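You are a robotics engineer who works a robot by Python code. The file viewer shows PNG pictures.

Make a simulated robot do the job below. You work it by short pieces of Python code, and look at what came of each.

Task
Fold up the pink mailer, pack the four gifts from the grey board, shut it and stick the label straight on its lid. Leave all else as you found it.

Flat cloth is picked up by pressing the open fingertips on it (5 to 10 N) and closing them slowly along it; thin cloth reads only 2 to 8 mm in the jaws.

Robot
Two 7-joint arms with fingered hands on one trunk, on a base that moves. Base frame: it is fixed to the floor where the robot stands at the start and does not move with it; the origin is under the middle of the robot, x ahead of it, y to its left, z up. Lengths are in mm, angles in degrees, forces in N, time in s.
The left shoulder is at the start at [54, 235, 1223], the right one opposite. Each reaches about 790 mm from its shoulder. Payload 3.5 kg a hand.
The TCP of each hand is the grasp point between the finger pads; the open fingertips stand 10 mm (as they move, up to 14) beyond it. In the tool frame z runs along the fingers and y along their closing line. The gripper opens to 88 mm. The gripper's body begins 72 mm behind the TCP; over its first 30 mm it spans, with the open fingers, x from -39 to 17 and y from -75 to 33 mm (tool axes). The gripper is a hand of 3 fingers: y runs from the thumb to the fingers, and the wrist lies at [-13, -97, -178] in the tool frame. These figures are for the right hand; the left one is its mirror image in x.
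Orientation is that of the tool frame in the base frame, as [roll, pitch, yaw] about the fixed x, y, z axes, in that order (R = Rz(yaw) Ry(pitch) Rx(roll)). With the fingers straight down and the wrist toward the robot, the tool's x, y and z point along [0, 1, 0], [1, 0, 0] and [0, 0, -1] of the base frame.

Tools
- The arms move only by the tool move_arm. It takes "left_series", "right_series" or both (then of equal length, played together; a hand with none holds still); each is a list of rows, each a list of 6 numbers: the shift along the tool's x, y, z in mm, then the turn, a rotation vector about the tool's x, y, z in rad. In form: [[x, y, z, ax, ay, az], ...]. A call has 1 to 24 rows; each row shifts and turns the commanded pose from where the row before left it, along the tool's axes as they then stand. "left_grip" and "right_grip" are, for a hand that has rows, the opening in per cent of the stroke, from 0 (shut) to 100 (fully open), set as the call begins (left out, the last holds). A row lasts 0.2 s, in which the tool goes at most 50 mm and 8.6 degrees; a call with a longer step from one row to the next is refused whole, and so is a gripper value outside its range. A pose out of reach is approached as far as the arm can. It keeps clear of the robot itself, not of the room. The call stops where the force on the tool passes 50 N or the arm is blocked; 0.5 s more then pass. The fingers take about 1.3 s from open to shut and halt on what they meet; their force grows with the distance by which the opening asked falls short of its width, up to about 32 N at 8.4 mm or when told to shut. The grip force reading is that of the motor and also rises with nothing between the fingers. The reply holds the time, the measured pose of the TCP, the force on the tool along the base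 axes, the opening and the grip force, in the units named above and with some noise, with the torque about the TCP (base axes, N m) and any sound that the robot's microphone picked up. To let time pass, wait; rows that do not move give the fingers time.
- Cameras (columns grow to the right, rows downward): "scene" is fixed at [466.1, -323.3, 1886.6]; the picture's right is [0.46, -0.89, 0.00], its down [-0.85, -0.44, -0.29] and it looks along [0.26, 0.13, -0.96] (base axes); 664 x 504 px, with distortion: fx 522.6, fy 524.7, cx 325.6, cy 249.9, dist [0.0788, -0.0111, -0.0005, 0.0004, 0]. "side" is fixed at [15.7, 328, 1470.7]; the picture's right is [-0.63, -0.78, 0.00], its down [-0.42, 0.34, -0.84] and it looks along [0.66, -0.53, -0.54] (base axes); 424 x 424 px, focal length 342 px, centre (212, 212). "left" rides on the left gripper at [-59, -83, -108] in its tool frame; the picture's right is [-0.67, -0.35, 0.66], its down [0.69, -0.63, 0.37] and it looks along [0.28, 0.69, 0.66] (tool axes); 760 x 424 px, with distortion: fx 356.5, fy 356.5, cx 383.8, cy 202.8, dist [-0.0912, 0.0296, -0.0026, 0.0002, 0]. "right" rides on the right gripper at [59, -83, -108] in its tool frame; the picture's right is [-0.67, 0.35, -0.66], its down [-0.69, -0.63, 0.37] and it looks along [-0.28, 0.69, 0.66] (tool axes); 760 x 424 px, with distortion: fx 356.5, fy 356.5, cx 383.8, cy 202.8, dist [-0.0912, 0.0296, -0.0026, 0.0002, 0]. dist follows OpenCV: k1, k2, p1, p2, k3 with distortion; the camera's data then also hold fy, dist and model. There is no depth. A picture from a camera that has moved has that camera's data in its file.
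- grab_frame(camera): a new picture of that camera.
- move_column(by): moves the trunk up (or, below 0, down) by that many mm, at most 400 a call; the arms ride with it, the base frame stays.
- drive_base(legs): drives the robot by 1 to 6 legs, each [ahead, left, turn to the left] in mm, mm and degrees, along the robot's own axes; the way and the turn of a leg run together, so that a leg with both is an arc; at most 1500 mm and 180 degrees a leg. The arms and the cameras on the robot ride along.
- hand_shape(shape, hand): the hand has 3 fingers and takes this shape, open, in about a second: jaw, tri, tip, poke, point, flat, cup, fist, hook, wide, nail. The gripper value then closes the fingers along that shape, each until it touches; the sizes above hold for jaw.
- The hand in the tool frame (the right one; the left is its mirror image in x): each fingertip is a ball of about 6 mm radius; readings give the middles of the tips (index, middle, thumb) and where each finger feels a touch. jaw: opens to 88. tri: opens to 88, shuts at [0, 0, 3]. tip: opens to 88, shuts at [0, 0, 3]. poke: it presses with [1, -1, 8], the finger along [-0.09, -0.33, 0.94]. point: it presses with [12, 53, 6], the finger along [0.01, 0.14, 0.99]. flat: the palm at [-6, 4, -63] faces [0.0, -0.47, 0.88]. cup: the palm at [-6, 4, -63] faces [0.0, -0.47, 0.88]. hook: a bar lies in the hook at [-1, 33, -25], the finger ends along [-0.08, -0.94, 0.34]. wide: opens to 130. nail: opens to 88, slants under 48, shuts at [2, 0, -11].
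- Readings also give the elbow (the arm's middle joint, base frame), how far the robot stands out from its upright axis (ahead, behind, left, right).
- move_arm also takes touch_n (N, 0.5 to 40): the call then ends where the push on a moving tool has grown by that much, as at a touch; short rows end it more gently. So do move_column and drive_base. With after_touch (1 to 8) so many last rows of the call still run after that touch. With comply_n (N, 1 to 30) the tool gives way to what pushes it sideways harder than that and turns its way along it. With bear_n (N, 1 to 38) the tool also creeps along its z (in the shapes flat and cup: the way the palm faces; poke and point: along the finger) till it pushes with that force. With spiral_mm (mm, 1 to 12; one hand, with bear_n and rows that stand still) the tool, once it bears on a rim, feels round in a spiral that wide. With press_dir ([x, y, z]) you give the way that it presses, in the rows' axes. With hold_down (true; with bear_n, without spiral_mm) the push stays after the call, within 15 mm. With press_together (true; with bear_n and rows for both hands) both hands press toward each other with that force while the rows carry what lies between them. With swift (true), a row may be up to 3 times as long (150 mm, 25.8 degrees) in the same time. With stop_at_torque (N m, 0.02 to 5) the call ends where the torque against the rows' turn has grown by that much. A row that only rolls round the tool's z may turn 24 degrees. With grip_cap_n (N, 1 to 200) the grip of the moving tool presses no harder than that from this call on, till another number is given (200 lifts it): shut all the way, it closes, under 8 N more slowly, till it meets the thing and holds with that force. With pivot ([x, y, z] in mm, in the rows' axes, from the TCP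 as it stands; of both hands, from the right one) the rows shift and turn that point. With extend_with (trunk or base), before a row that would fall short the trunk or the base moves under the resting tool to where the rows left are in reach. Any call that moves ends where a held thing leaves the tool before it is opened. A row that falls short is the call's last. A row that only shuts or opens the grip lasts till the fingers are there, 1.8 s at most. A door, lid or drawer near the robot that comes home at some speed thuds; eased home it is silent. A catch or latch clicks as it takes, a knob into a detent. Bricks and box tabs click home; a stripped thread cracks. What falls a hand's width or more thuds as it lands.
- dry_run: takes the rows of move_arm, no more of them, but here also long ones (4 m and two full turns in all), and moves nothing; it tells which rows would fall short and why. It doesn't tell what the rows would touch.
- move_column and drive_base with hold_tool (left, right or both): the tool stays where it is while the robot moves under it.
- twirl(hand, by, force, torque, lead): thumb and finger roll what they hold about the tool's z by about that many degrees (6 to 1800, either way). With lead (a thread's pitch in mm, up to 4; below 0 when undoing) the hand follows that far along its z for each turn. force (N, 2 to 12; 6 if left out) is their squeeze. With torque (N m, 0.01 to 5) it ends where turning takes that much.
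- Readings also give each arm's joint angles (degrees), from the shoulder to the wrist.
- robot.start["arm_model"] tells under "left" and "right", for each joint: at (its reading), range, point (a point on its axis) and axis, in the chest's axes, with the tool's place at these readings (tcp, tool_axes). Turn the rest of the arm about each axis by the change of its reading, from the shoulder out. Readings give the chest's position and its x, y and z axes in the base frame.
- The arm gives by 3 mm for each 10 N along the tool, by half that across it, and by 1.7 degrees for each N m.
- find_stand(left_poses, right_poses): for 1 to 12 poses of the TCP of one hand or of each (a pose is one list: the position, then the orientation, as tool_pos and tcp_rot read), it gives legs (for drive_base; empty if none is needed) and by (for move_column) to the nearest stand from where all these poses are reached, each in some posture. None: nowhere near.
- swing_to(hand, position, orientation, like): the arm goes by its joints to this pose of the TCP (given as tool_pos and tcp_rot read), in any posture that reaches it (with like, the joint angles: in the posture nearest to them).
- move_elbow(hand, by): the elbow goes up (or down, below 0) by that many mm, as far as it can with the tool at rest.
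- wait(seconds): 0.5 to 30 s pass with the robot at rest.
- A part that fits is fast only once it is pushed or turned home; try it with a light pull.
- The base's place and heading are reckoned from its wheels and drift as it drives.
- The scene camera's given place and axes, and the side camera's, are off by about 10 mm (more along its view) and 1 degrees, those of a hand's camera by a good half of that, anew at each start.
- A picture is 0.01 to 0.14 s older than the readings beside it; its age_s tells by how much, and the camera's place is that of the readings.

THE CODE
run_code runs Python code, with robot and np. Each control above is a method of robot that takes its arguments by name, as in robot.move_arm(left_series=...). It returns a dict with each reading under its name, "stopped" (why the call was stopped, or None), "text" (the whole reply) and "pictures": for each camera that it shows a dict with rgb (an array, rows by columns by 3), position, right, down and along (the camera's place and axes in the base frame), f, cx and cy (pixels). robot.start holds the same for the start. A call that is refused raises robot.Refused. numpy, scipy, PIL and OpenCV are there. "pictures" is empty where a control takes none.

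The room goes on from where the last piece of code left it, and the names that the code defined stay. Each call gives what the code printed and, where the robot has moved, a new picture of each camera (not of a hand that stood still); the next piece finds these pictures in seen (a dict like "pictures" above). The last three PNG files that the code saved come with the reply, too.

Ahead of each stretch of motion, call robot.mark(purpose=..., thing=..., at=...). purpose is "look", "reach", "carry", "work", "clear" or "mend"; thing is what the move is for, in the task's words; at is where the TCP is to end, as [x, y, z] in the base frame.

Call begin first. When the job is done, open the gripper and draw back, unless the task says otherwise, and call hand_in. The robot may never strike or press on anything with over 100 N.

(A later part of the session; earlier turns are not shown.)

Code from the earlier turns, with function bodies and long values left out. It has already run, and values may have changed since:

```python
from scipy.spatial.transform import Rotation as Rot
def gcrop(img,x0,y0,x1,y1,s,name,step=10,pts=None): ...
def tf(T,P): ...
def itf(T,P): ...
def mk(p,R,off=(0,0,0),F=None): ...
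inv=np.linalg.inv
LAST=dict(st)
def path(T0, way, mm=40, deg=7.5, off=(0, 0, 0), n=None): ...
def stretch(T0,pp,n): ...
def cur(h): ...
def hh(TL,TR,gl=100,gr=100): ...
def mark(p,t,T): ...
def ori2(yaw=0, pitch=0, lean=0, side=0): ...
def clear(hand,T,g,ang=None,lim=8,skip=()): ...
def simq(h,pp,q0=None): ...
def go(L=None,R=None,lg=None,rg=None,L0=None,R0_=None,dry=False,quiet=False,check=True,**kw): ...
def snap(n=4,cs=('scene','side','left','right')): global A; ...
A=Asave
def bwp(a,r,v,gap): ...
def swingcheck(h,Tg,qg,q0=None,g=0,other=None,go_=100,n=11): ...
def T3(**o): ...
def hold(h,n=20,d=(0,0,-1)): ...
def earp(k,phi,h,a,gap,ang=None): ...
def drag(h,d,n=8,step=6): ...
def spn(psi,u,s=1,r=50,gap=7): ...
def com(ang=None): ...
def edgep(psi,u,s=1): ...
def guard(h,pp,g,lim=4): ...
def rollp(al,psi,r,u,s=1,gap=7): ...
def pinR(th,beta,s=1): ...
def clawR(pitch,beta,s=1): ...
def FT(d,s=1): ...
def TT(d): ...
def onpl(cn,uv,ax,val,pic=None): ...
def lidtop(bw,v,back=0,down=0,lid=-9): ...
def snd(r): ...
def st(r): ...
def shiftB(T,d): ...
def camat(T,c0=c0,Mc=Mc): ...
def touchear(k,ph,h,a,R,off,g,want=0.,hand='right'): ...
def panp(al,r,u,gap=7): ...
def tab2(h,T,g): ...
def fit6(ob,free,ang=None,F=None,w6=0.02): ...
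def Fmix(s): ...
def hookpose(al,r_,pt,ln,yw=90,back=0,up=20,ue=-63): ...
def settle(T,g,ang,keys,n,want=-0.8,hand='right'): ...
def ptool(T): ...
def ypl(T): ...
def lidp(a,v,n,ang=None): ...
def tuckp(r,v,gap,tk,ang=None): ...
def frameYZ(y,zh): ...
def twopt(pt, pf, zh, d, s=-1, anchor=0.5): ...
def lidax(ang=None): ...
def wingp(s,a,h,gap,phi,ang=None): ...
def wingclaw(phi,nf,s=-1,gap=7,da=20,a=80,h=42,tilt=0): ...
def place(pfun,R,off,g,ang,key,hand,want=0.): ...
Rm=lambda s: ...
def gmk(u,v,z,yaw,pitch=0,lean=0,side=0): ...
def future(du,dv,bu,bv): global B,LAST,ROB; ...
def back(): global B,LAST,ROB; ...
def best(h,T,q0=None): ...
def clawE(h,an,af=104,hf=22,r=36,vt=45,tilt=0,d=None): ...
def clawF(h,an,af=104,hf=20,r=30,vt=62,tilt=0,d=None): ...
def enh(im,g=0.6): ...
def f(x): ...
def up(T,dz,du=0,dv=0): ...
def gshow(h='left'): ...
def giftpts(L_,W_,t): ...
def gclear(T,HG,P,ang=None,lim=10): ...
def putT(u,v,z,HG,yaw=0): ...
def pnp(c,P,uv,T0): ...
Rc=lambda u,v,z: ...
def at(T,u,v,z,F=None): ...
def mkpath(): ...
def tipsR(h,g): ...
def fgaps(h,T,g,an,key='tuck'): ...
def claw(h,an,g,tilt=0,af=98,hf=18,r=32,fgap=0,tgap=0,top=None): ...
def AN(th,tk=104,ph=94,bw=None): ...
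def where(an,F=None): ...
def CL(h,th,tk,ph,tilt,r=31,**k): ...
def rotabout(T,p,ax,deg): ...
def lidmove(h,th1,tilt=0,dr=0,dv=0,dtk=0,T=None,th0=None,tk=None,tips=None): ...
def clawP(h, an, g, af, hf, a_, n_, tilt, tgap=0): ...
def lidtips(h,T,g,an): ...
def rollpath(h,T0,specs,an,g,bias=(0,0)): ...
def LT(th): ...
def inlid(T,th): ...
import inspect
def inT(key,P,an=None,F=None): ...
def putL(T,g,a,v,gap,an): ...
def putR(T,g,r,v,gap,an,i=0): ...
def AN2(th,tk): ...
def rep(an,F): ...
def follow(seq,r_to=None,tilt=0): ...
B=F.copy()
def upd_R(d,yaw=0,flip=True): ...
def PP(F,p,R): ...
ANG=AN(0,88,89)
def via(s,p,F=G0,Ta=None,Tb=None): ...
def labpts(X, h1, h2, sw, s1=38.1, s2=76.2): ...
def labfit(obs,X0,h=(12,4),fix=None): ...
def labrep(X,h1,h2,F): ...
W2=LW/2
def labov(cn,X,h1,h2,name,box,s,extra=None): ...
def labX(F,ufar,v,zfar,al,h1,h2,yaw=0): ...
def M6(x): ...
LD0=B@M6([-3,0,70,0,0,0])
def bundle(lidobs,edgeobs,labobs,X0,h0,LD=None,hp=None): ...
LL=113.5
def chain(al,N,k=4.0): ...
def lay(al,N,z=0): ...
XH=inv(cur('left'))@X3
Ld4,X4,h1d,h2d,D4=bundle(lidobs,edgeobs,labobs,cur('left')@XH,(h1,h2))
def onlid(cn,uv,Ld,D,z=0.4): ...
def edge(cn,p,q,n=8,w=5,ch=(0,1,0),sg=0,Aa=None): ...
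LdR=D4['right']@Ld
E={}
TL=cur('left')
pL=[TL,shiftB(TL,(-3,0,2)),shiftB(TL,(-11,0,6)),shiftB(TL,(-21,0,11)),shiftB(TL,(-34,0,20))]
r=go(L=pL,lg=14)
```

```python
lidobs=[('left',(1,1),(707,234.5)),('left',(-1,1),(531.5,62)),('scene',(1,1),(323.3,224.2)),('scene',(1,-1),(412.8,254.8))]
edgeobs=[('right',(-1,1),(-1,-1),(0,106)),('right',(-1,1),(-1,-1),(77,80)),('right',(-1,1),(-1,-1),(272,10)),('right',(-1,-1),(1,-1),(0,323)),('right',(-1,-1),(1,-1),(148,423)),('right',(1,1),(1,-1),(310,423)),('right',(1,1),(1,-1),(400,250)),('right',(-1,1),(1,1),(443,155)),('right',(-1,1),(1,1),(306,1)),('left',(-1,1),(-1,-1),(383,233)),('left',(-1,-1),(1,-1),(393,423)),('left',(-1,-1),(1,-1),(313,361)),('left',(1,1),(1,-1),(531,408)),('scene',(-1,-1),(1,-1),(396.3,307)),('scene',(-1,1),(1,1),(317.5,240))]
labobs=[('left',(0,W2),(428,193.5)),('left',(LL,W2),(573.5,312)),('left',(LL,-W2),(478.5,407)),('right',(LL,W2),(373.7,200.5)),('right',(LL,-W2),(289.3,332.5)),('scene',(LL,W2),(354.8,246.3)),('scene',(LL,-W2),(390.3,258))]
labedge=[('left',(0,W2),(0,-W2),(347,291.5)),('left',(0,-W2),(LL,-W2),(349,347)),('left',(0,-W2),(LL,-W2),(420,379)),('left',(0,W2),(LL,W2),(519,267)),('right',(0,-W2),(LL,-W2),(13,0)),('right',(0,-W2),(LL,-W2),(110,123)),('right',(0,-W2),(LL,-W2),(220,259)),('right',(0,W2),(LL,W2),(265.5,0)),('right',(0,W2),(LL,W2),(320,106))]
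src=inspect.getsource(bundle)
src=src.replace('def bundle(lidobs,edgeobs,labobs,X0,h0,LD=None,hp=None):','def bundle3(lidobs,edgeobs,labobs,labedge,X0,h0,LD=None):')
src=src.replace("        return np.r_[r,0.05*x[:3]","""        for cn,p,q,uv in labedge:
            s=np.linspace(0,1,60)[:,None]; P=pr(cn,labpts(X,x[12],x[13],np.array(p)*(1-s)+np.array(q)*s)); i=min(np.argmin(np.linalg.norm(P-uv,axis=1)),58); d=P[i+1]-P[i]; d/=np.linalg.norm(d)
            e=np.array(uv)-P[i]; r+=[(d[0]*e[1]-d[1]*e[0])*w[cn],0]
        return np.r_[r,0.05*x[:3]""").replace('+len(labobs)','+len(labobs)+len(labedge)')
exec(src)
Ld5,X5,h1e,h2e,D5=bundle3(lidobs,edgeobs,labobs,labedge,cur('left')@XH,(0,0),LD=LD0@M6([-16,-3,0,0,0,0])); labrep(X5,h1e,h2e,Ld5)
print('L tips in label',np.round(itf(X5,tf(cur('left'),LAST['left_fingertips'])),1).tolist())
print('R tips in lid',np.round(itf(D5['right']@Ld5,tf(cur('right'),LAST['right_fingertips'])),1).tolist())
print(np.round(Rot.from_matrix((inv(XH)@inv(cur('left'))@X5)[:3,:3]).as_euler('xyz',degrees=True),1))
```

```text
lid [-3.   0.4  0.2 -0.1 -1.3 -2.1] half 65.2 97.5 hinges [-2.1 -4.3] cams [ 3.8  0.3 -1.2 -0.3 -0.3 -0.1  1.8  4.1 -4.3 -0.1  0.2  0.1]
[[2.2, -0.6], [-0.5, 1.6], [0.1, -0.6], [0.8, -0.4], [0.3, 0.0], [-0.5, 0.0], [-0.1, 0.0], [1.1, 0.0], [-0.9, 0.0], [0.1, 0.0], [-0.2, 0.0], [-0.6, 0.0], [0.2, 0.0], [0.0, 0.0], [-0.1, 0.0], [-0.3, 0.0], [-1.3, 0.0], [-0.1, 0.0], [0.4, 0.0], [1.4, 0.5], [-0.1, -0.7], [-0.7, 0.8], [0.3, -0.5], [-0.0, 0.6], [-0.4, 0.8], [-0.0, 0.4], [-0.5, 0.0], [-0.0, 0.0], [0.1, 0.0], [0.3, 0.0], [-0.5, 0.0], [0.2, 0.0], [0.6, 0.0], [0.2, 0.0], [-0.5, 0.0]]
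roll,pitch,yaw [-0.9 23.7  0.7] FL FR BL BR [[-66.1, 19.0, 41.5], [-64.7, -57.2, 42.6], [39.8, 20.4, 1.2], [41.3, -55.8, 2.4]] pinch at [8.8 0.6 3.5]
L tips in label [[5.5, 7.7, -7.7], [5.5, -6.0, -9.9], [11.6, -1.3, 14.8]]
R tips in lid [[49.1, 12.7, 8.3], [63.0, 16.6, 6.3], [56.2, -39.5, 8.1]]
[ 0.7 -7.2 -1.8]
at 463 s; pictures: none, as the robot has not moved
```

```python
Ld=Ld5@M6([0,0,0,0,0.6,0]); LdR=D5['right']@Ld
TL,TR=cur('left'),cur('right'); tl=np.array(LAST['left_fingertips'])
fi=tf(TL,tl)[0]; print('index in lid',np.round(itf(Ld,fi),1),'TCP R',np.round(itf(LdR,TR[:3,3]),1))
cont=itf(Ld,labpts(X5,h1e,h2e,[(5.5,7.7)]))[0]; print('contact',cont.round(1))
# wanted contact point of the label on the index
tgt=np.array([57.3-37.3-38.1*np.cos(np.radians(10))-32.6*np.cos(np.radians(21)),cont[1]+1.2,19.5]); print(tgt)
Tt=rotabout(TL,fi,Ld[:3,1],4); Tt[:3,3]+=Ld[:3,:3]@(tgt-cont)
print(np.round(itf(Ld,tf(Tt,tl)),1).tolist())
B_old=B.copy(); B=Ld@inv(M6([-2,0,70.5,0,0,0])); B[:3,:3]=Rot.from_euler('z',np.arctan2(Ld[1,0],Ld[0,0])).as_matrix(); B[2,3]=800.5
print(clear('left',Tt,14,ANG,12))
pL=[TL]+path(TL,[(Tt,5)])
RP=mk((16,-17,27),ori2(90,0),F=LdR)
Rup=TR.copy(); Rup[2,3]+=15; pR=[Rup]+stretch(Rup,[RP],len(pL)-1)
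print(hh(Tt,RP,14,47),hh(Tt,mk((16,-17,10),ori2(90,0),F=LdR),14,47),len(pL))
```

```text
index in lid [-63.9 -11.5  32. ] TCP R [ 55.4 -13.   11.7]
contact [-60.9 -11.3  39.1]
[-47.95589729 -10.11606716  19.5       ]
[[-50.9, -10.3, 12.4], [-51.7, -24.0, 10.6], [-35.1, -18.8, 29.8]]
[('fw', 'midD', 4.6), ('lid', 'midD', 2.3), ('tuck', 'midD', 3.7)]
(13, 'wrist', 'cam') (16, 'wrist', 'cam') 6
at 463 s; pictures: none, as the robot has not moved
```

```python
Tt[:3,3]+=Ld[:3,:3]@[0.5,0,1.3]
pL=[TL]+path(TL,[(Tt,5)])
RP=mk((20,-17,27),ori2(102,0),F=LdR)
pR=[Rup]+stretch(Rup,[RP],len(pL)-1)
print(np.round(itf(LdR,tf(RP,tipsR('right',47))),1).tolist(),[hh(a,b,14,47)[0] for a,b in zip(pL,pR)],simq('right',pR)[-1])
mark('mend','label',Tt)
r=go(L=pL,R=pR); st(r); print(LAST.get('left_touch'),LAST.get('right_touch'))
snap(8)
gcrop(A['right']['rgb'],0,0,480,424,3,'a.png',10)
gcrop(A['left']['rgb'],240,0,760,424,3,'b.png',10)
gcrop(A['side']['rgb'],160,170,270,260,11,'c.png',10);
```

```text
[[9.5, 8.2, 24.0], [23.2, 11.1, 24.0], [25.7, -43.9, 24.3]] [69, 62, 55, 48, 43, 37] ([102, 27, -127, 69, -14, 49, 64], np.float64(0.0), [-140, -225, 456])
t 465.3 stopped None
left tcpB [-45.2 -17.2  95. ] F [-0.6 -0.8  0.5] w 12.2 ff 0.0 tipsB [[-50.3, -11.0, 84.4], [-51.9, -24.0, 83.0], [-35.6, -18.8, 102.4]] q [103.0, 12.0, -108.0, 91.0, 108.0, -75.0, -57.0] elb [636.0, -101.0, 1250.0]
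right tcpB [ 20.5 -17.8  92.6] F [ 0.3 -0.1 -0.2] w 41.3 ff 0.0 tipsB [[9.9, 6.4, 88.9], [24.7, 8.8, 89.7], [25.9, -43.8, 90.3]] q [102.0, 26.0, -127.0, 70.0, -15.0, 47.0, 65.0] elb [644.0, -510.0, 1258.0]
  > left_touch: [[-5.9, 7.8, 2.9], -, -]
  > left joints allow a turn about the tool's z of: [60.0, -200.0]
  > right joints allow a turn about the tool's z of: [30.0, -50.0]
L w 12.2 ff 0.0 F [-0.5, -0.9, 0.5] | R tcp [ 20.5 -17.8  92.6] F [0.3, -0.1, -0.2] w 41.3 ff 0.0 None
SOUND: []
[[-5.9, 7.8, 2.9], None, None] None
at 465 s; pictures: scene, right, left, side, a.png, b.png, c.png
```

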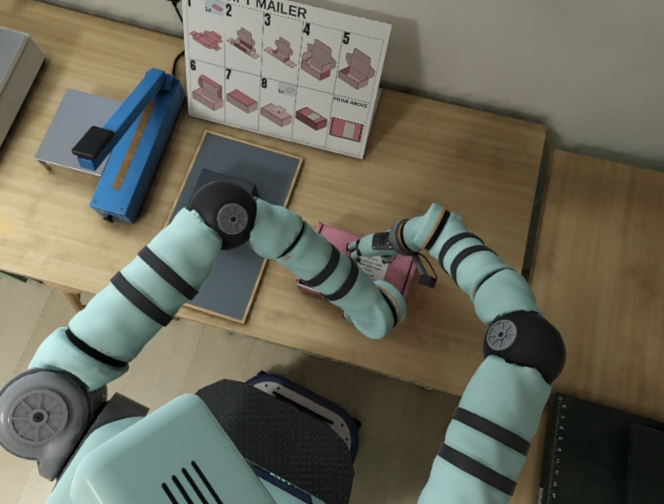

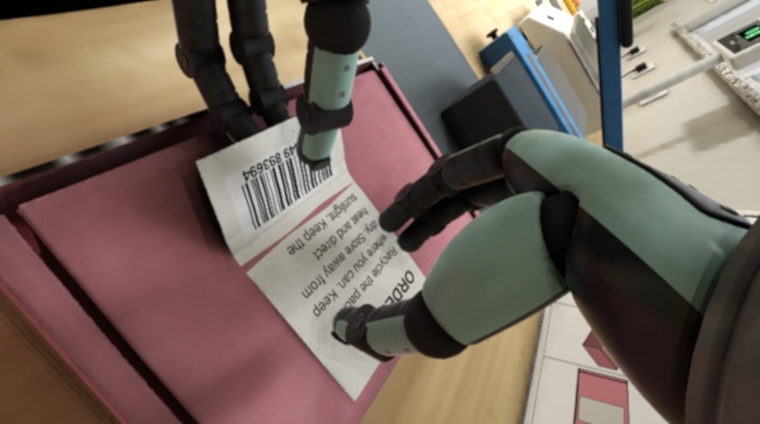

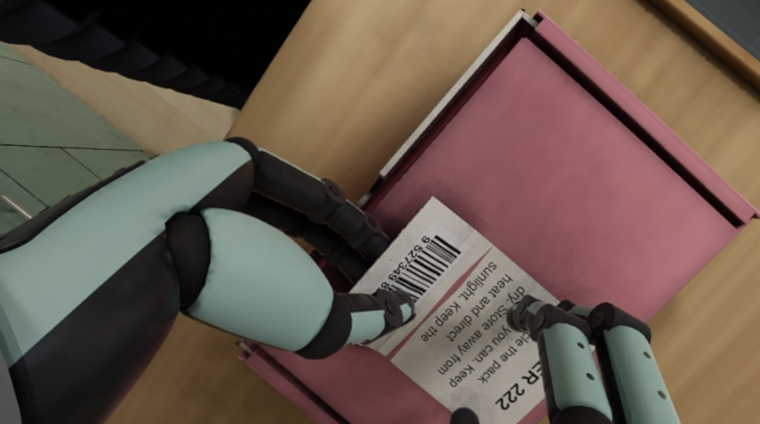

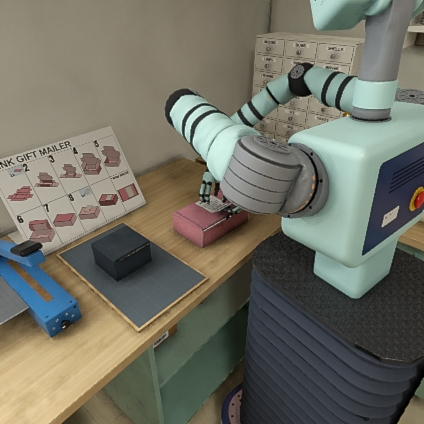

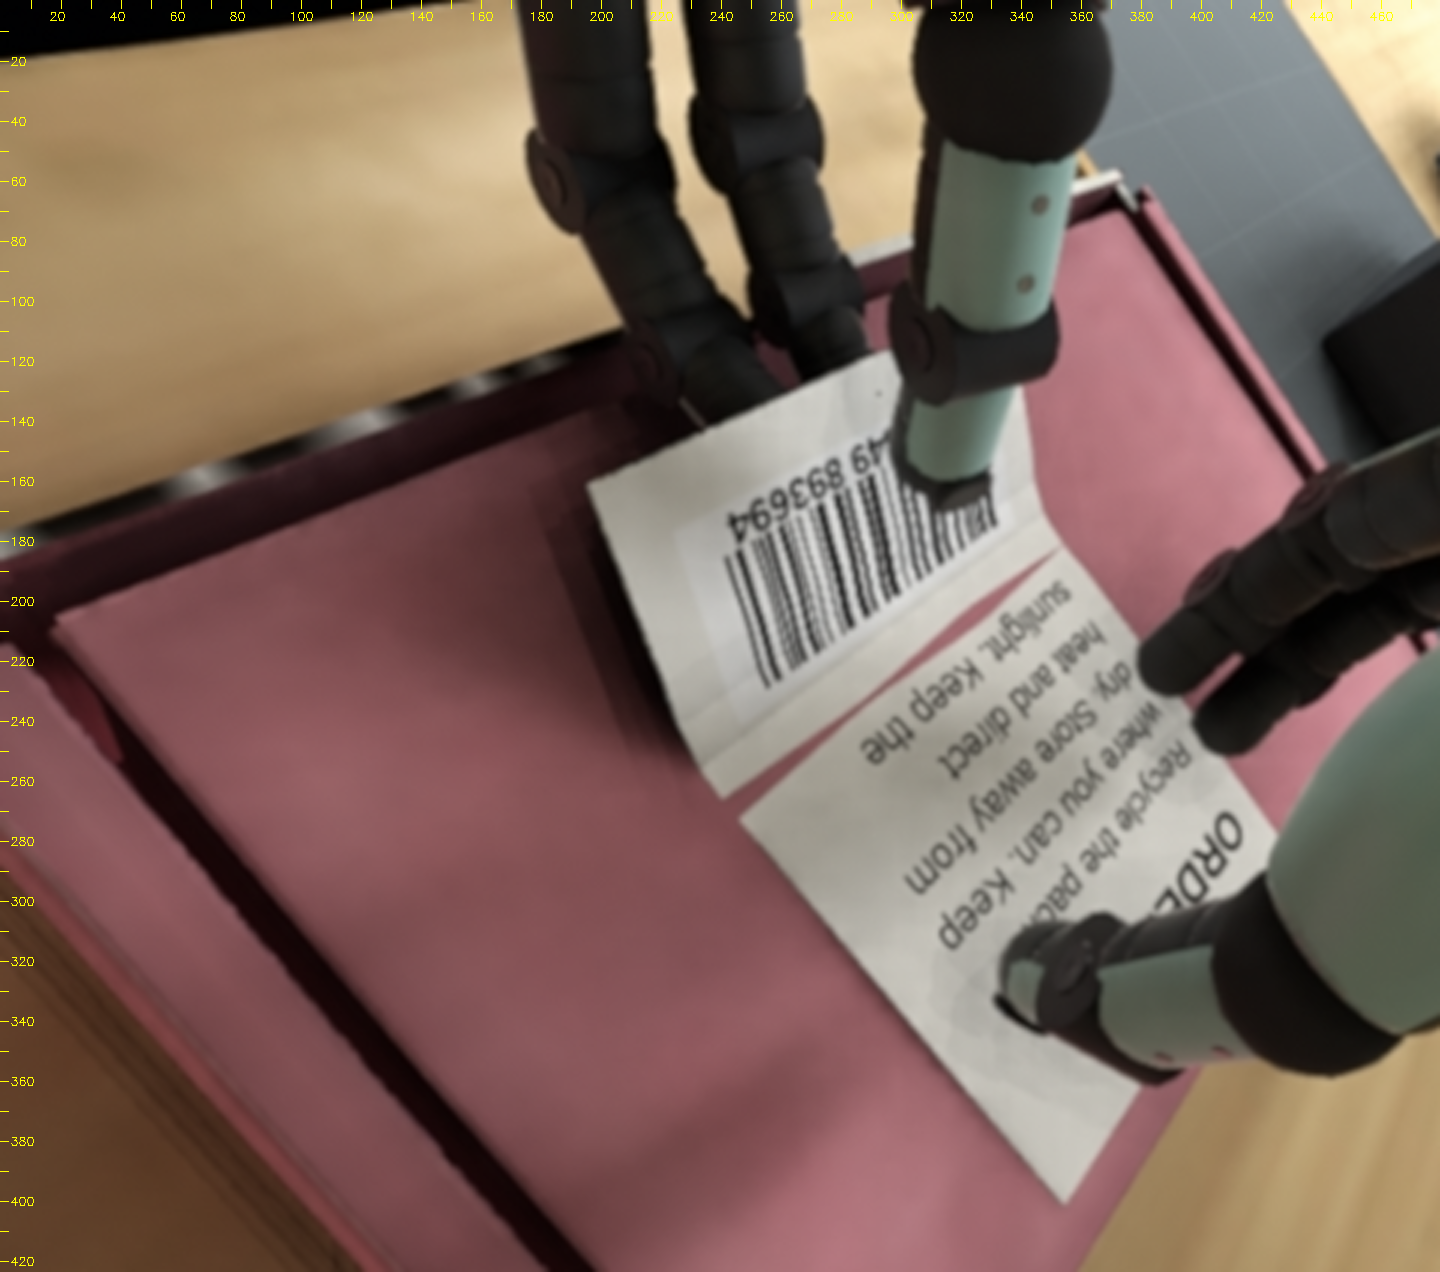

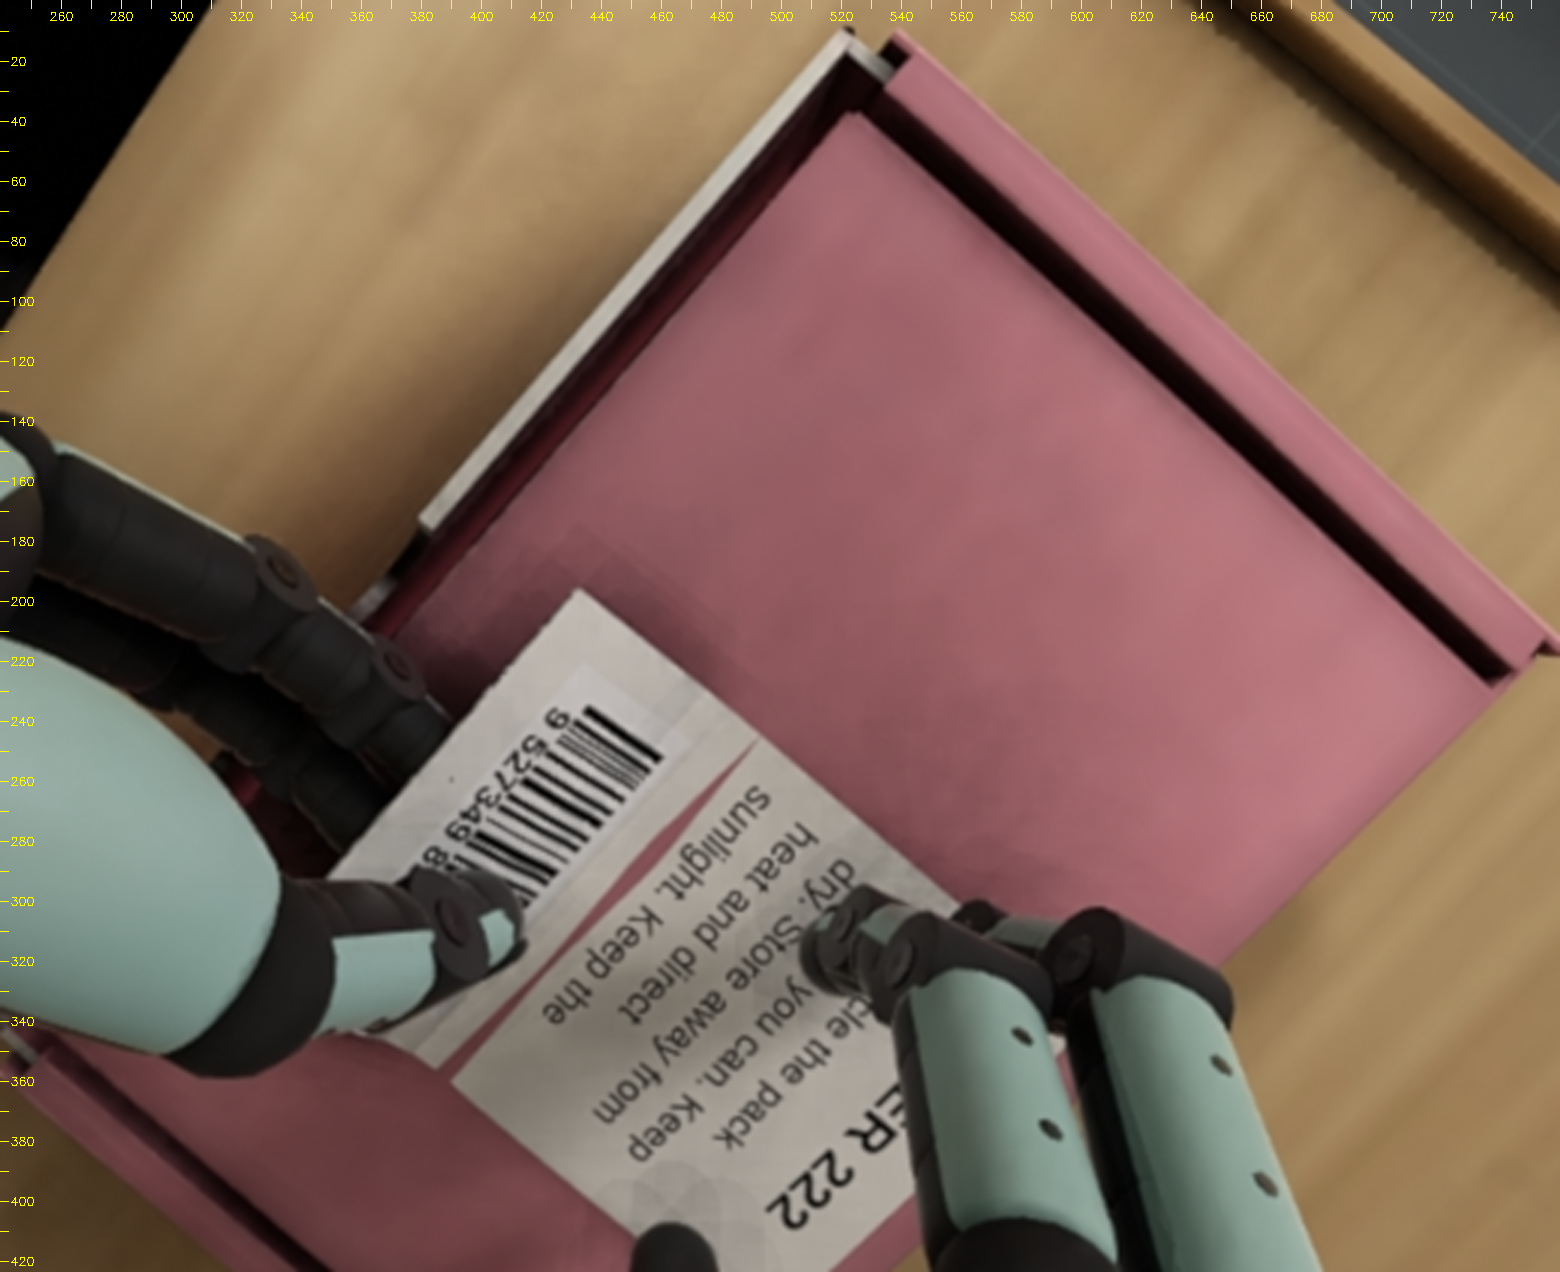

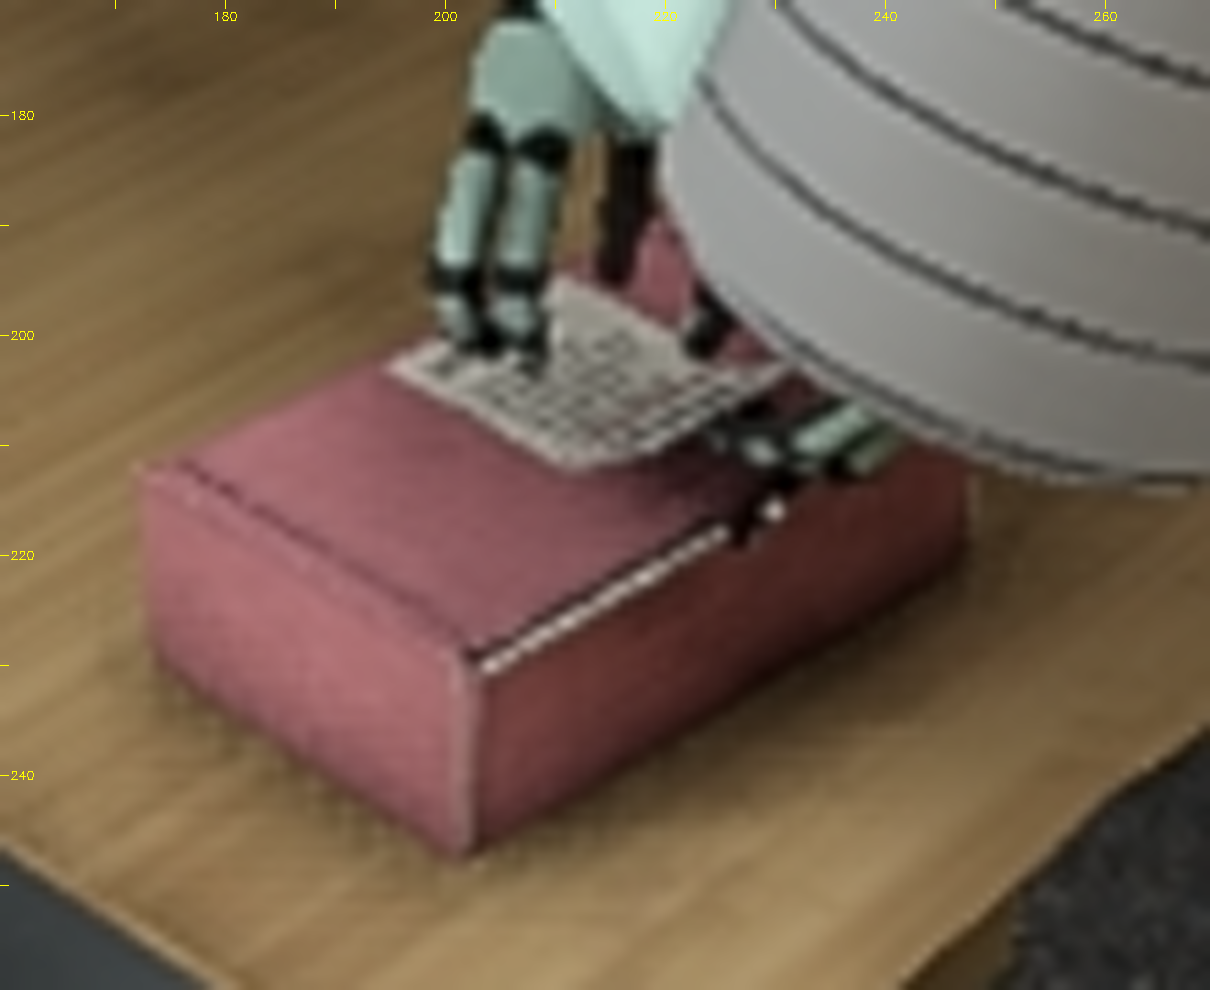

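```python
lidobs=[('left',(1,1),(738,230.5)),('left',(-1,1),(524,33.5)),('right',(-1,1),(375,69)),('right',(-1,-1),(14,206)),('scene',(1,1),(323.5,224))]
edgeobs=[('right',(-1,1),(-1,-1),(190,138)),('right',(-1,-1),(1,-1),(200,423)),('right',(1,1),(1,-1),(359,423)),('right',(1,1),(1,-1),(399,358)),('right',(-1,1),(1,1),(434,160)),('left',(-1,1),(-1,-1),(371,213)),('left',(-1,-1),(1,-1),(352,423)),('left',(-1,-1),(1,-1),(260,351)),('left',(1,1),(1,-1),(533,423)),('left',(1,1),(1,-1),(645,322))]
labobs=[('left',(0,W2),(432,195.5)),('right',(0,-W2),(195,160.5)),('right',(LL,-W2),(354.5,401))]
labedge=[('left',(0,W2),(0,-W2),(349,291)),('right',(0,W2),(0,-W2),(296,116)),('left',(0,W2),(LL,W2),(493,246)),('left',(0,W2),(LL,W2),(558,300)),('left',(LL,W2),(LL,-W2),(516,423)),('left',(LL,W2),(LL,-W2),(543,398)),('right',(0,-W2),(LL,-W2),(246,273)),('right',(0,-W2),(LL,-W2),(215,213)),('right',(0,W2),(LL,W2),(342,140)),('right',(0,W2),(LL,W2),(378,211)),('right',(0,W2),(LL,W2),(424,275)),('right',(LL,W2),(LL,-W2),(379,362)),('left',(0,-W2),(LL,-W2),(390,360)),('left',(0,-W2),(LL,-W2),(450,411))]
X0=Ld@M6([-50,-18,22,0,35,0])
Ld6,X6,h1f,h2f,D6=bundle3(lidobs,edgeobs,labobs,labedge,X0,(-35,0),LD=Ld); labrep(X6,h1f,h2f,Ld6)
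print(np.round(itf(Ld6,labpts(X6,h1f,h2f,[(s,w) for w in (W2,-W2) for s in (0,38.1,76.2,LL)])),1).tolist())
print('L tips in label',np.round(itf(X6,tf(cur('left'),LAST['left_fingertips'])),1).tolist())
print('L tips in lid',np.round(itf(Ld6,tf(cur('left'),LAST['left_fingertips'])),1).tolist())
print('R tips in lid',np.round(itf(D6['right']@Ld6,tf(cur('right'),LAST['right_fingertips'])),1).tolist())
print('left cam on lid',np.round(onlid('left',[(493,246),(558,300),(516,423),(543,398),(390,360),(450,411)],Ld6,D6,1),1).tolist())
print('right cam on lid',np.round(onlid('right',[(246,273),(354.5,401),(379,362),(378,211),(424,275)],Ld6,D6,1),1).tolist())
gcrop(A['scene']['rgb'],290,205,435,335,9,'c.png',10); print(LAST['left_moment'],LAST['left_contact_force'])
```

```text
lid [ 2.1 -1.  -0.7  0.6  1.4  0.5] half 65.7 97.6 hinges [-36.7   2.4] cams [ 2.6  0.  -0.8 -1.  -0.1 -0.4 -1.   3.7  0.1 -0.1 -0.   0.1]
[[0.1, -0.1], [0.0, 0.1], [-0.1, -0.7], [0.6, 0.0], [0.1, 0.0], [-0.4, 0.0], [-0.8, 0.0], [-0.0, 0.0], [-0.1, 0.0], [-0.2, 0.0], [0.1, 0.0], [-0.8, 0.0], [0.8, 0.0], [1.1, 0.0], [-0.8, 0.0], [0.1, 0.2], [0.0, 0.3], [-0.3, 0.1], [-0.1, 0.0], [-0.3, 0.0], [1.2, 0.0], [-0.3, 0.0], [-0.4, 0.0], [-0.1, 0.0], [0.4, 0.0], [0.1, 0.0], [-0.3, 0.0], [-0.5, 0.0], [0.6, 0.0], [0.5, 0.0], [-0.5, 0.0], [-0.1, 0.0]]
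roll,pitch,yaw [-0.  32.3  0.3] FL FR BL BR [[-52.1, 20.4, 19.9], [-51.7, -55.8, 19.9], [55.3, 21.0, 3.7], [55.8, -55.2, 3.7]] pinch at [5.6 2.  7.9]
[[-52.1, 20.4, 19.9], [-19.9, 20.6, -0.5], [18.1, 20.8, 2.4], [55.3, 21.0, 3.7], [-51.7, -55.8, 19.9], [-19.5, -55.6, -0.4], [18.5, -55.4, 2.5], [55.8, -55.2, 3.7]]
L tips in label [[4.8, 8.2, -3.6], [4.0, -4.9, -5.6], [7.1, 0.3, 19.5]]
L tips in lid [[-49.8, -9.5, 14.3], [-51.5, -22.6, 13.0], [-35.5, -17.2, 32.6]]
R tips in lid [[8.0, 5.9, 20.3], [22.8, 8.3, 21.3], [23.9, -44.2, 21.4]]
left cam on lid [[-14.0, 20.1, 1.0], [26.5, 20.9, 1.0], [58.0, -39.2, 1.0], [57.8, -20.1, 1.0], [-11.8, -54.9, 1.0], [29.0, -56.2, 1.0]]
right cam on lid [[-11.3, -56.0, 1.0], [57.6, -53.8, 1.0], [57.1, -33.3, 1.0], [6.3, 21.7, 1.0], [50.9, 23.2, 1.0]]
[-0.01, 0.01, 0.0] [-0.5, -0.9, 0.5]
at 465 s; pictures: c.png
```

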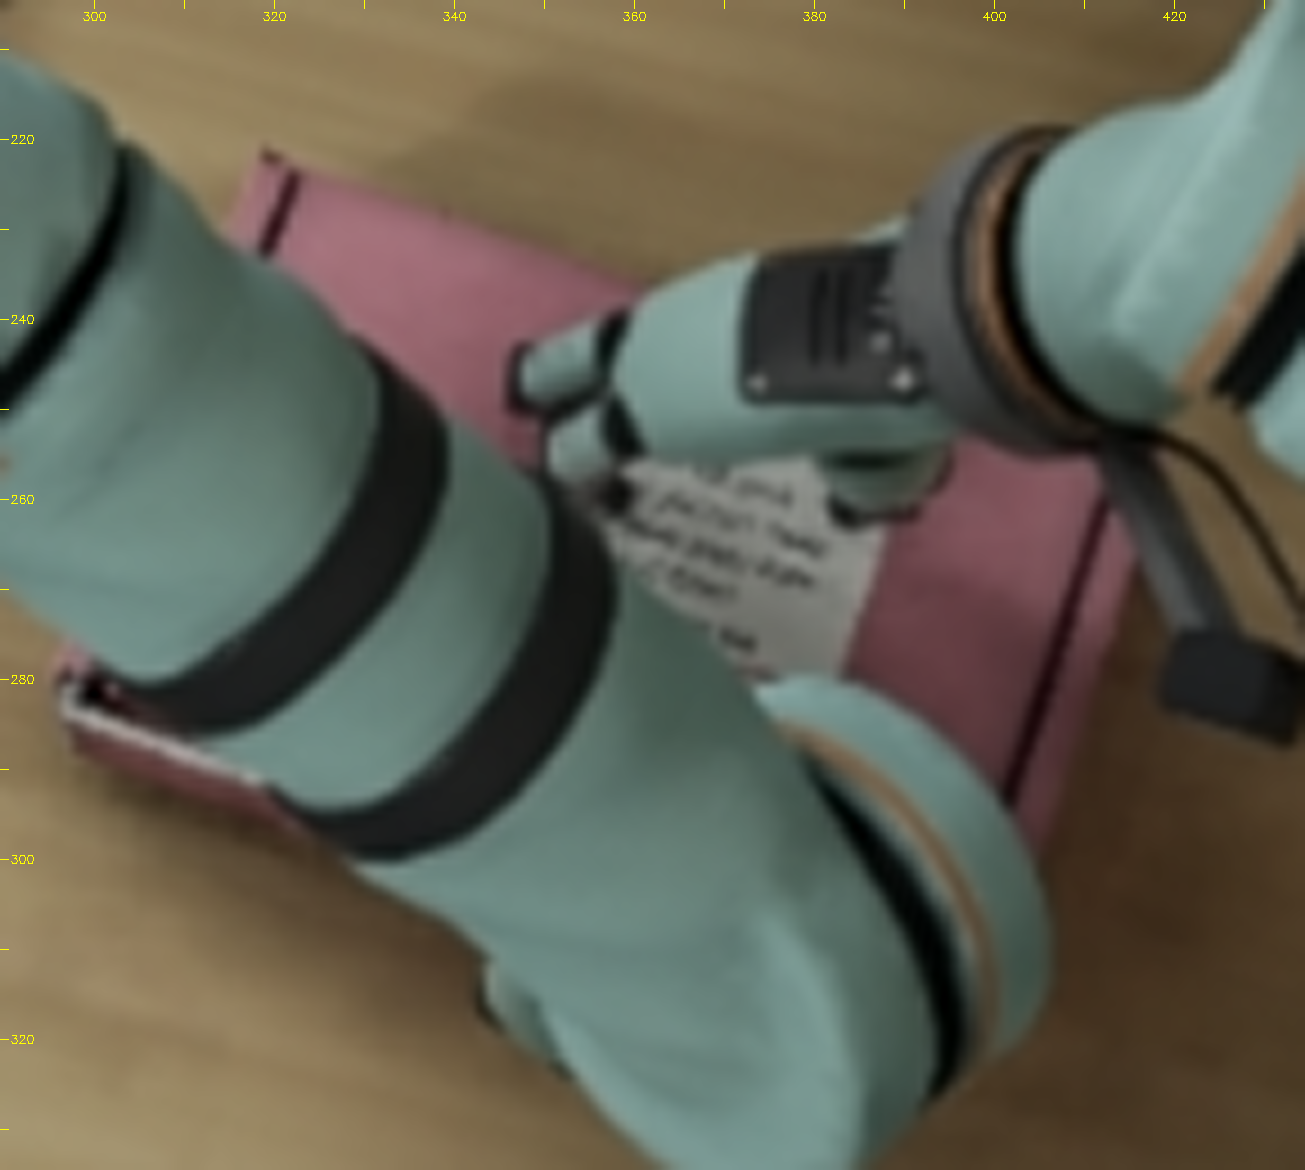

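```python
Ld=Ld6@M6([0,0,0,-0.5,-1.0,0]); LdR=D6['right']@Ld
def flatF(F):
    G=np.eye(4); G[:3,:3]=Rot.from_euler('z',np.arctan2(F[1,0],F[0,0])).as_matrix(); G[:3,3]=F[:3,3]; return G
LF=flatF(LdR); TR=cur('right'); print(np.round(itf(LF,TR[:3,3]),1))
Ra=mk((2,-17,17),ori2(102,0),F=LF); Rb=mk((2,-17,2),ori2(102,0),F=LF)
print(hh(cur('left'),Ra,14,47),hh(cur('left'),mk((2,-17,9),ori2(102,0),F=LF),14,47))
mark('work','label',Rb)
r=go(R=path(TR,[(Ra,9),(Rb,3)]),touch_n=8); st(r); print(np.round(itf(LF,cur('right')[:3,3]),1),LAST.get('right_touch'))
r=hold('right',14); st(r); print(np.round(itf(LF,cur('right')[:3,3]),1),LAST.get('right_touch'),LAST.get('left_touch'))
snap(6)
gcrop(A['right']['rgb'],0,0,480,424,3,'a.png',10)
gcrop(A['left']['rgb'],240,0,760,424,3,'b.png',10);
```

```text
[ 18.7 -18.   23.9]
(29, 'thD', 'idxD') (29, 'thD', 'idxP')
t 467.5 stopped stopped in row 8 (right hand): the force on the tool changed by as much as was asked; the commanded pose now lies on the row's line, as far along as the tool got
right tcpB [  2.4 -15.4  79.8] F [ 0.3 -0.6  2.8] w 41.3 ff 0.0 tipsB [[-8.2, 8.8, 76.8], [6.7, 11.1, 77.3], [7.7, -41.4, 76.9]] q [101.0, 27.0, -127.0, 73.0, -14.0, 45.0, 65.0] elb [643.0, -516.0, 1250.0]
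  > right_touch: [-, [-13.2, 25.0, 9.5], [3.5, -31.3, 9.4]]
  > right joints allow a turn about the tool's z of: [40.0, -60.0]
  > stopped in row 8 (right hand): the force on the tool changed by as much as was asked; the commanded pose now lies on the row's line, as far along as the tool got
L w 12.3 ff 0.0 F [-0.5, 0.4, 0.4] | R tcp [  2.4 -15.4  79.8] F [0.4, -0.6, 2.8] w 41.3 ff 0.0 stopped in row 8 (right hand): the force on the tool changed by as much as was asked; the commanded pose now lies on the row's line, as far along as the tool got
SOUND: []
[  0.7 -15.7  11.1] [None, [-13.2, 25.0, 9.5], [3.5, -31.3, 9.4]]
t 468.0 stopped None
right tcpB [  2.3 -15.5  79.8] F [-2.9 -1.  11.7] w 41.2 ff 0.1 tipsB [[-8.3, 8.7, 76.8], [6.6, 11.1, 77.3], [7.6, -41.5, 76.8]] q [100.0, 27.0, -126.0, 72.0, -14.0, 46.0, 65.0] elb [642.0, -516.0, 1251.0]
  > left_mean force: [0.1, 0.25, 0.31]
  > right_mean force: [-2.29, 0.1, 7.43]
  > right_still pressing with: 14
  > right_touch: [-, [-11.8, 25.2, 10.3], [2.7, -30.0, 10.3]]
  > right joints allow a turn about the tool's z of: [50.0, -60.0]
L w 12.3 ff 0.1 F [-0.4, 0.2, -0.5] | R tcp [  2.3 -15.5  79.8] F [-2.8, -1.3, 11.7] w 41.2 ff 0.1 None
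SOUND: []
[  0.6 -15.8  11.1] [None, [-11.8, 25.2, 10.3], [2.7, -30.0, 10.3]] None
at 468 s; pictures: scene, right, side, a.png, b.png
```

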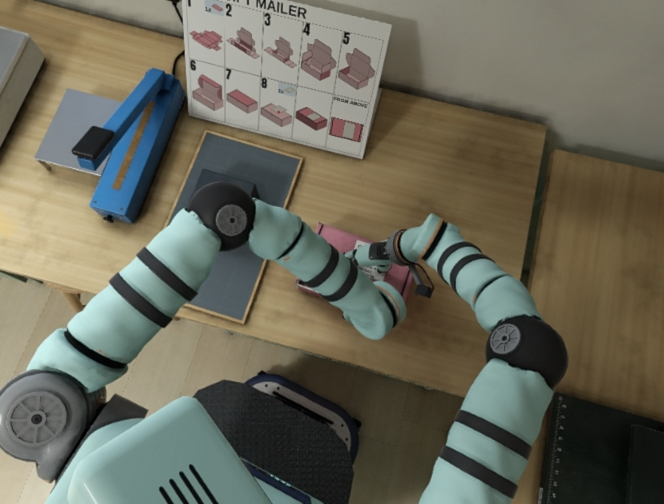

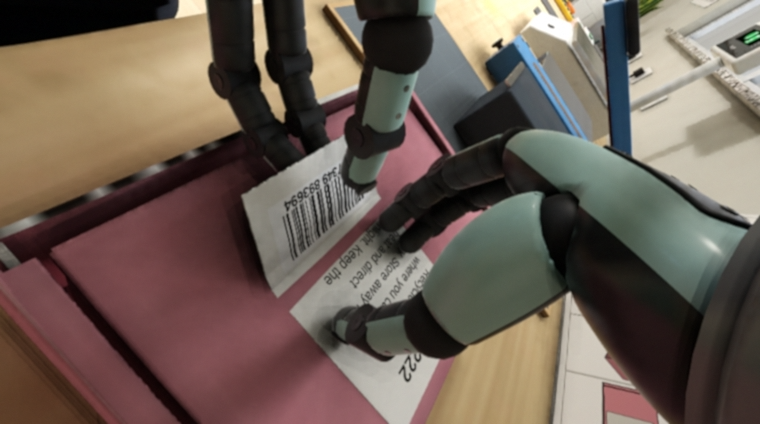

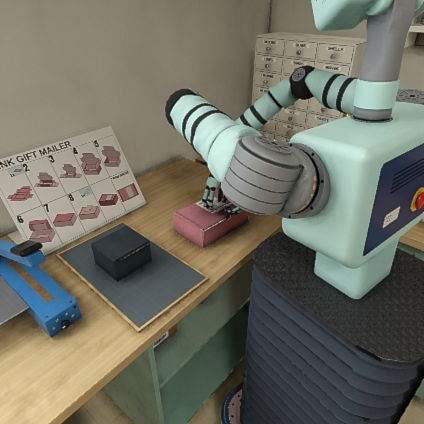

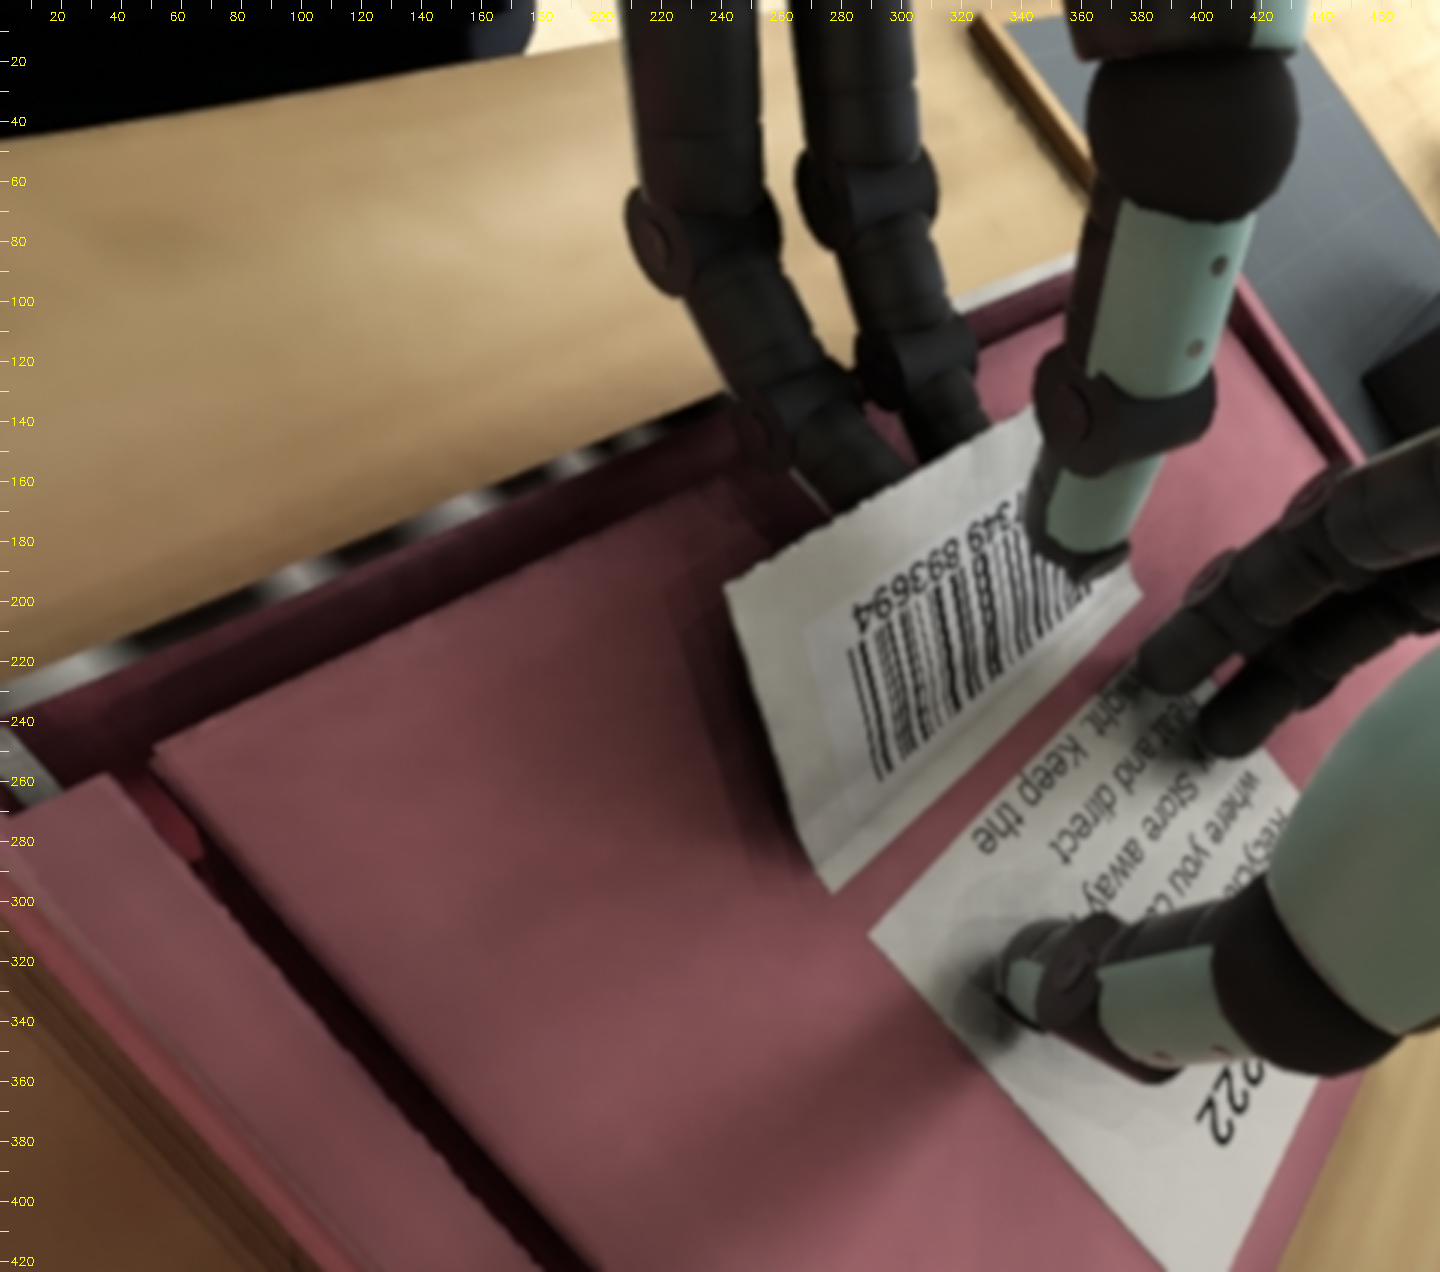

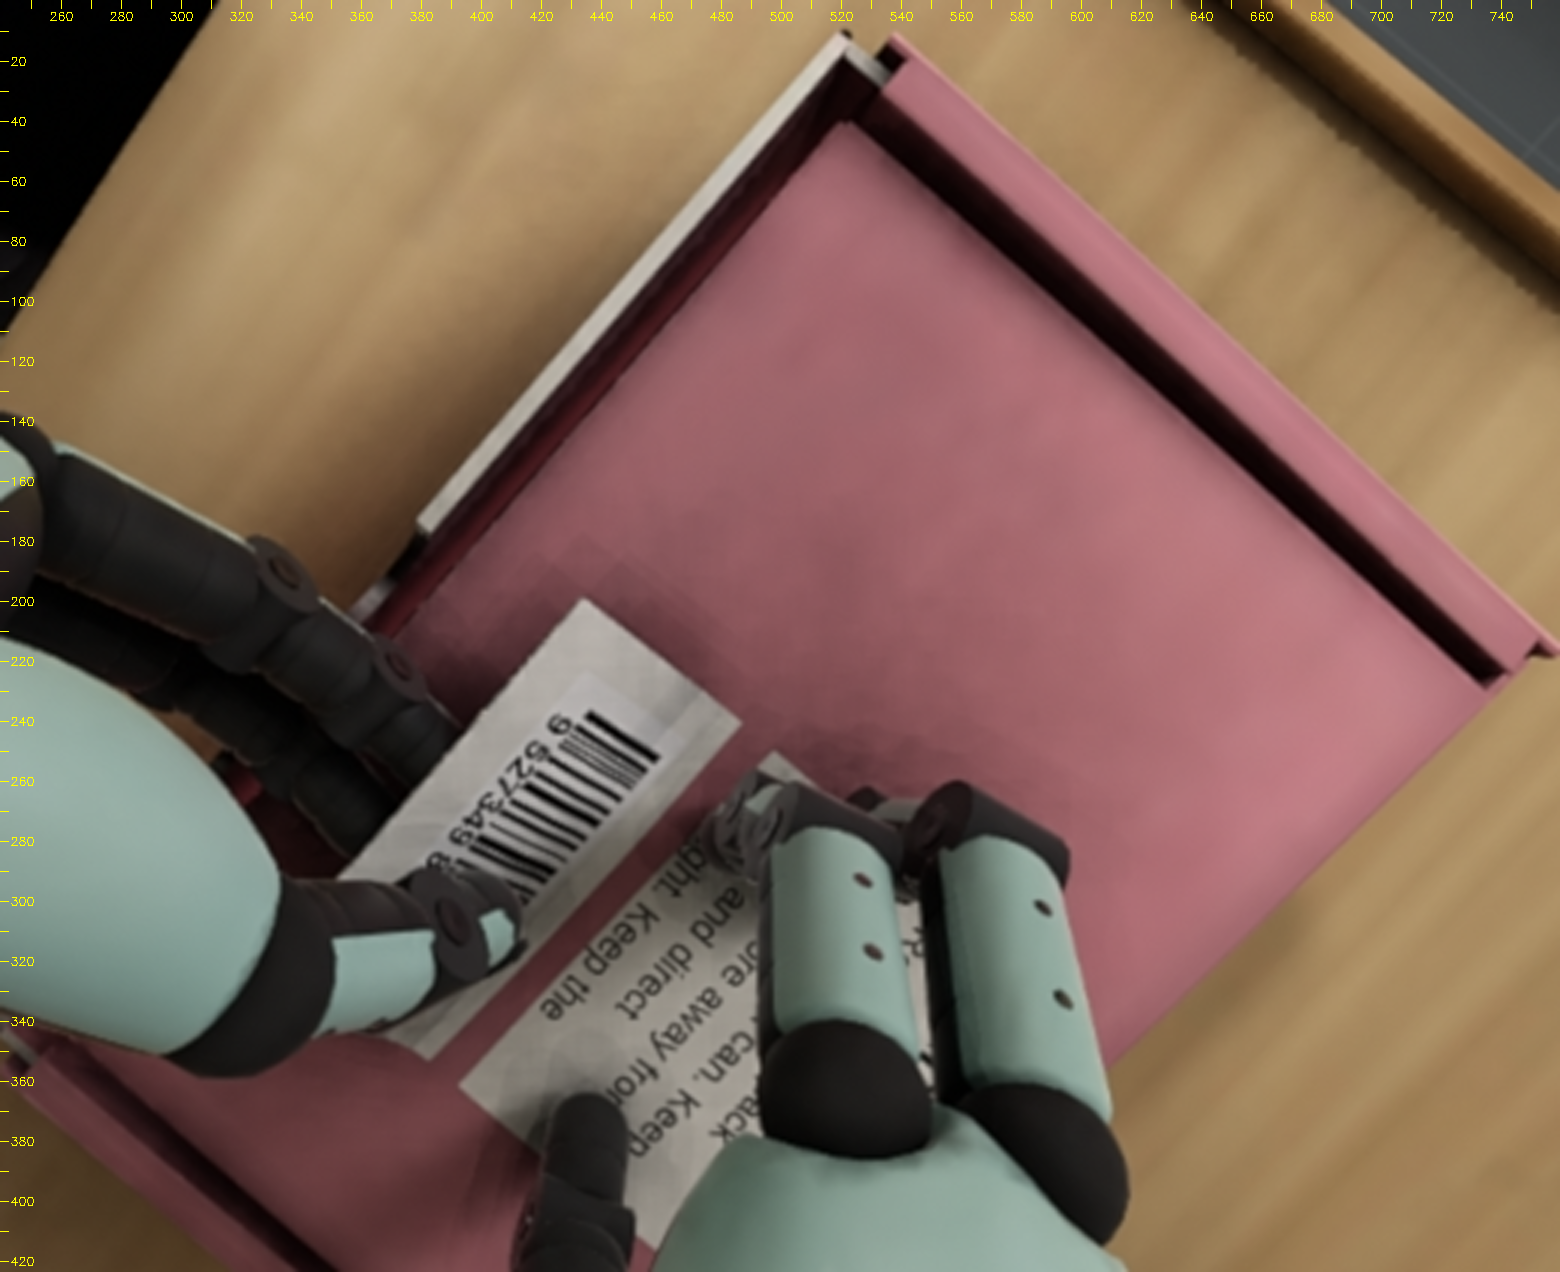

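```python
TL=cur('left')
pL=[shiftB(TL,d) for d in [(-4,0,0.5),(-9,0,1.5),(-14,0,3.5),(-20,0,7),(-26,0,12)]]
mark('clear','label',pL[-1])
r=go(L=pL,touch_n=4); st(r); print(LAST.get('left_touch'),LAST.get('right_touch'))
snap(6)
gcrop(A['right']['rgb'],0,0,480,424,3,'a.png',10)
gcrop(A['left']['rgb'],240,0,760,424,3,'b.png',10);
```

```text
t 469.7 stopped None
left tcpB [-71.  -16.5 106.7] F [-0.9  0.1 -0.1] w 12.3 ff 0.1 tipsB [[-75.3, -8.5, 96.0], [-77.7, -23.4, 94.6], [-61.5, -18.1, 114.1]] q [106.0, 13.0, -108.0, 96.0, 109.0, -76.0, -52.0] elb [631.0, -104.0, 1265.0]
  > right_still pressing with: 14
  > right_touch: [-, [-12.5, 24.5, 9.6], [1.9, -31.2, 10.0]]
  > left joints allow a turn about the tool's z of: [50.0, -210.0]
L w 12.3 ff 0.1 F [-0.9, 0.0, -0.1] | R tcp [  2.5 -15.1  79.7] F [-1.1, -1.4, 15.2] w 41.4 ff 0.1 None
SOUND: []
None [None, [-12.5, 24.5, 9.6], [1.9, -31.2, 10.0]]
at 470 s; pictures: scene, left, side, a.png, b.png
```

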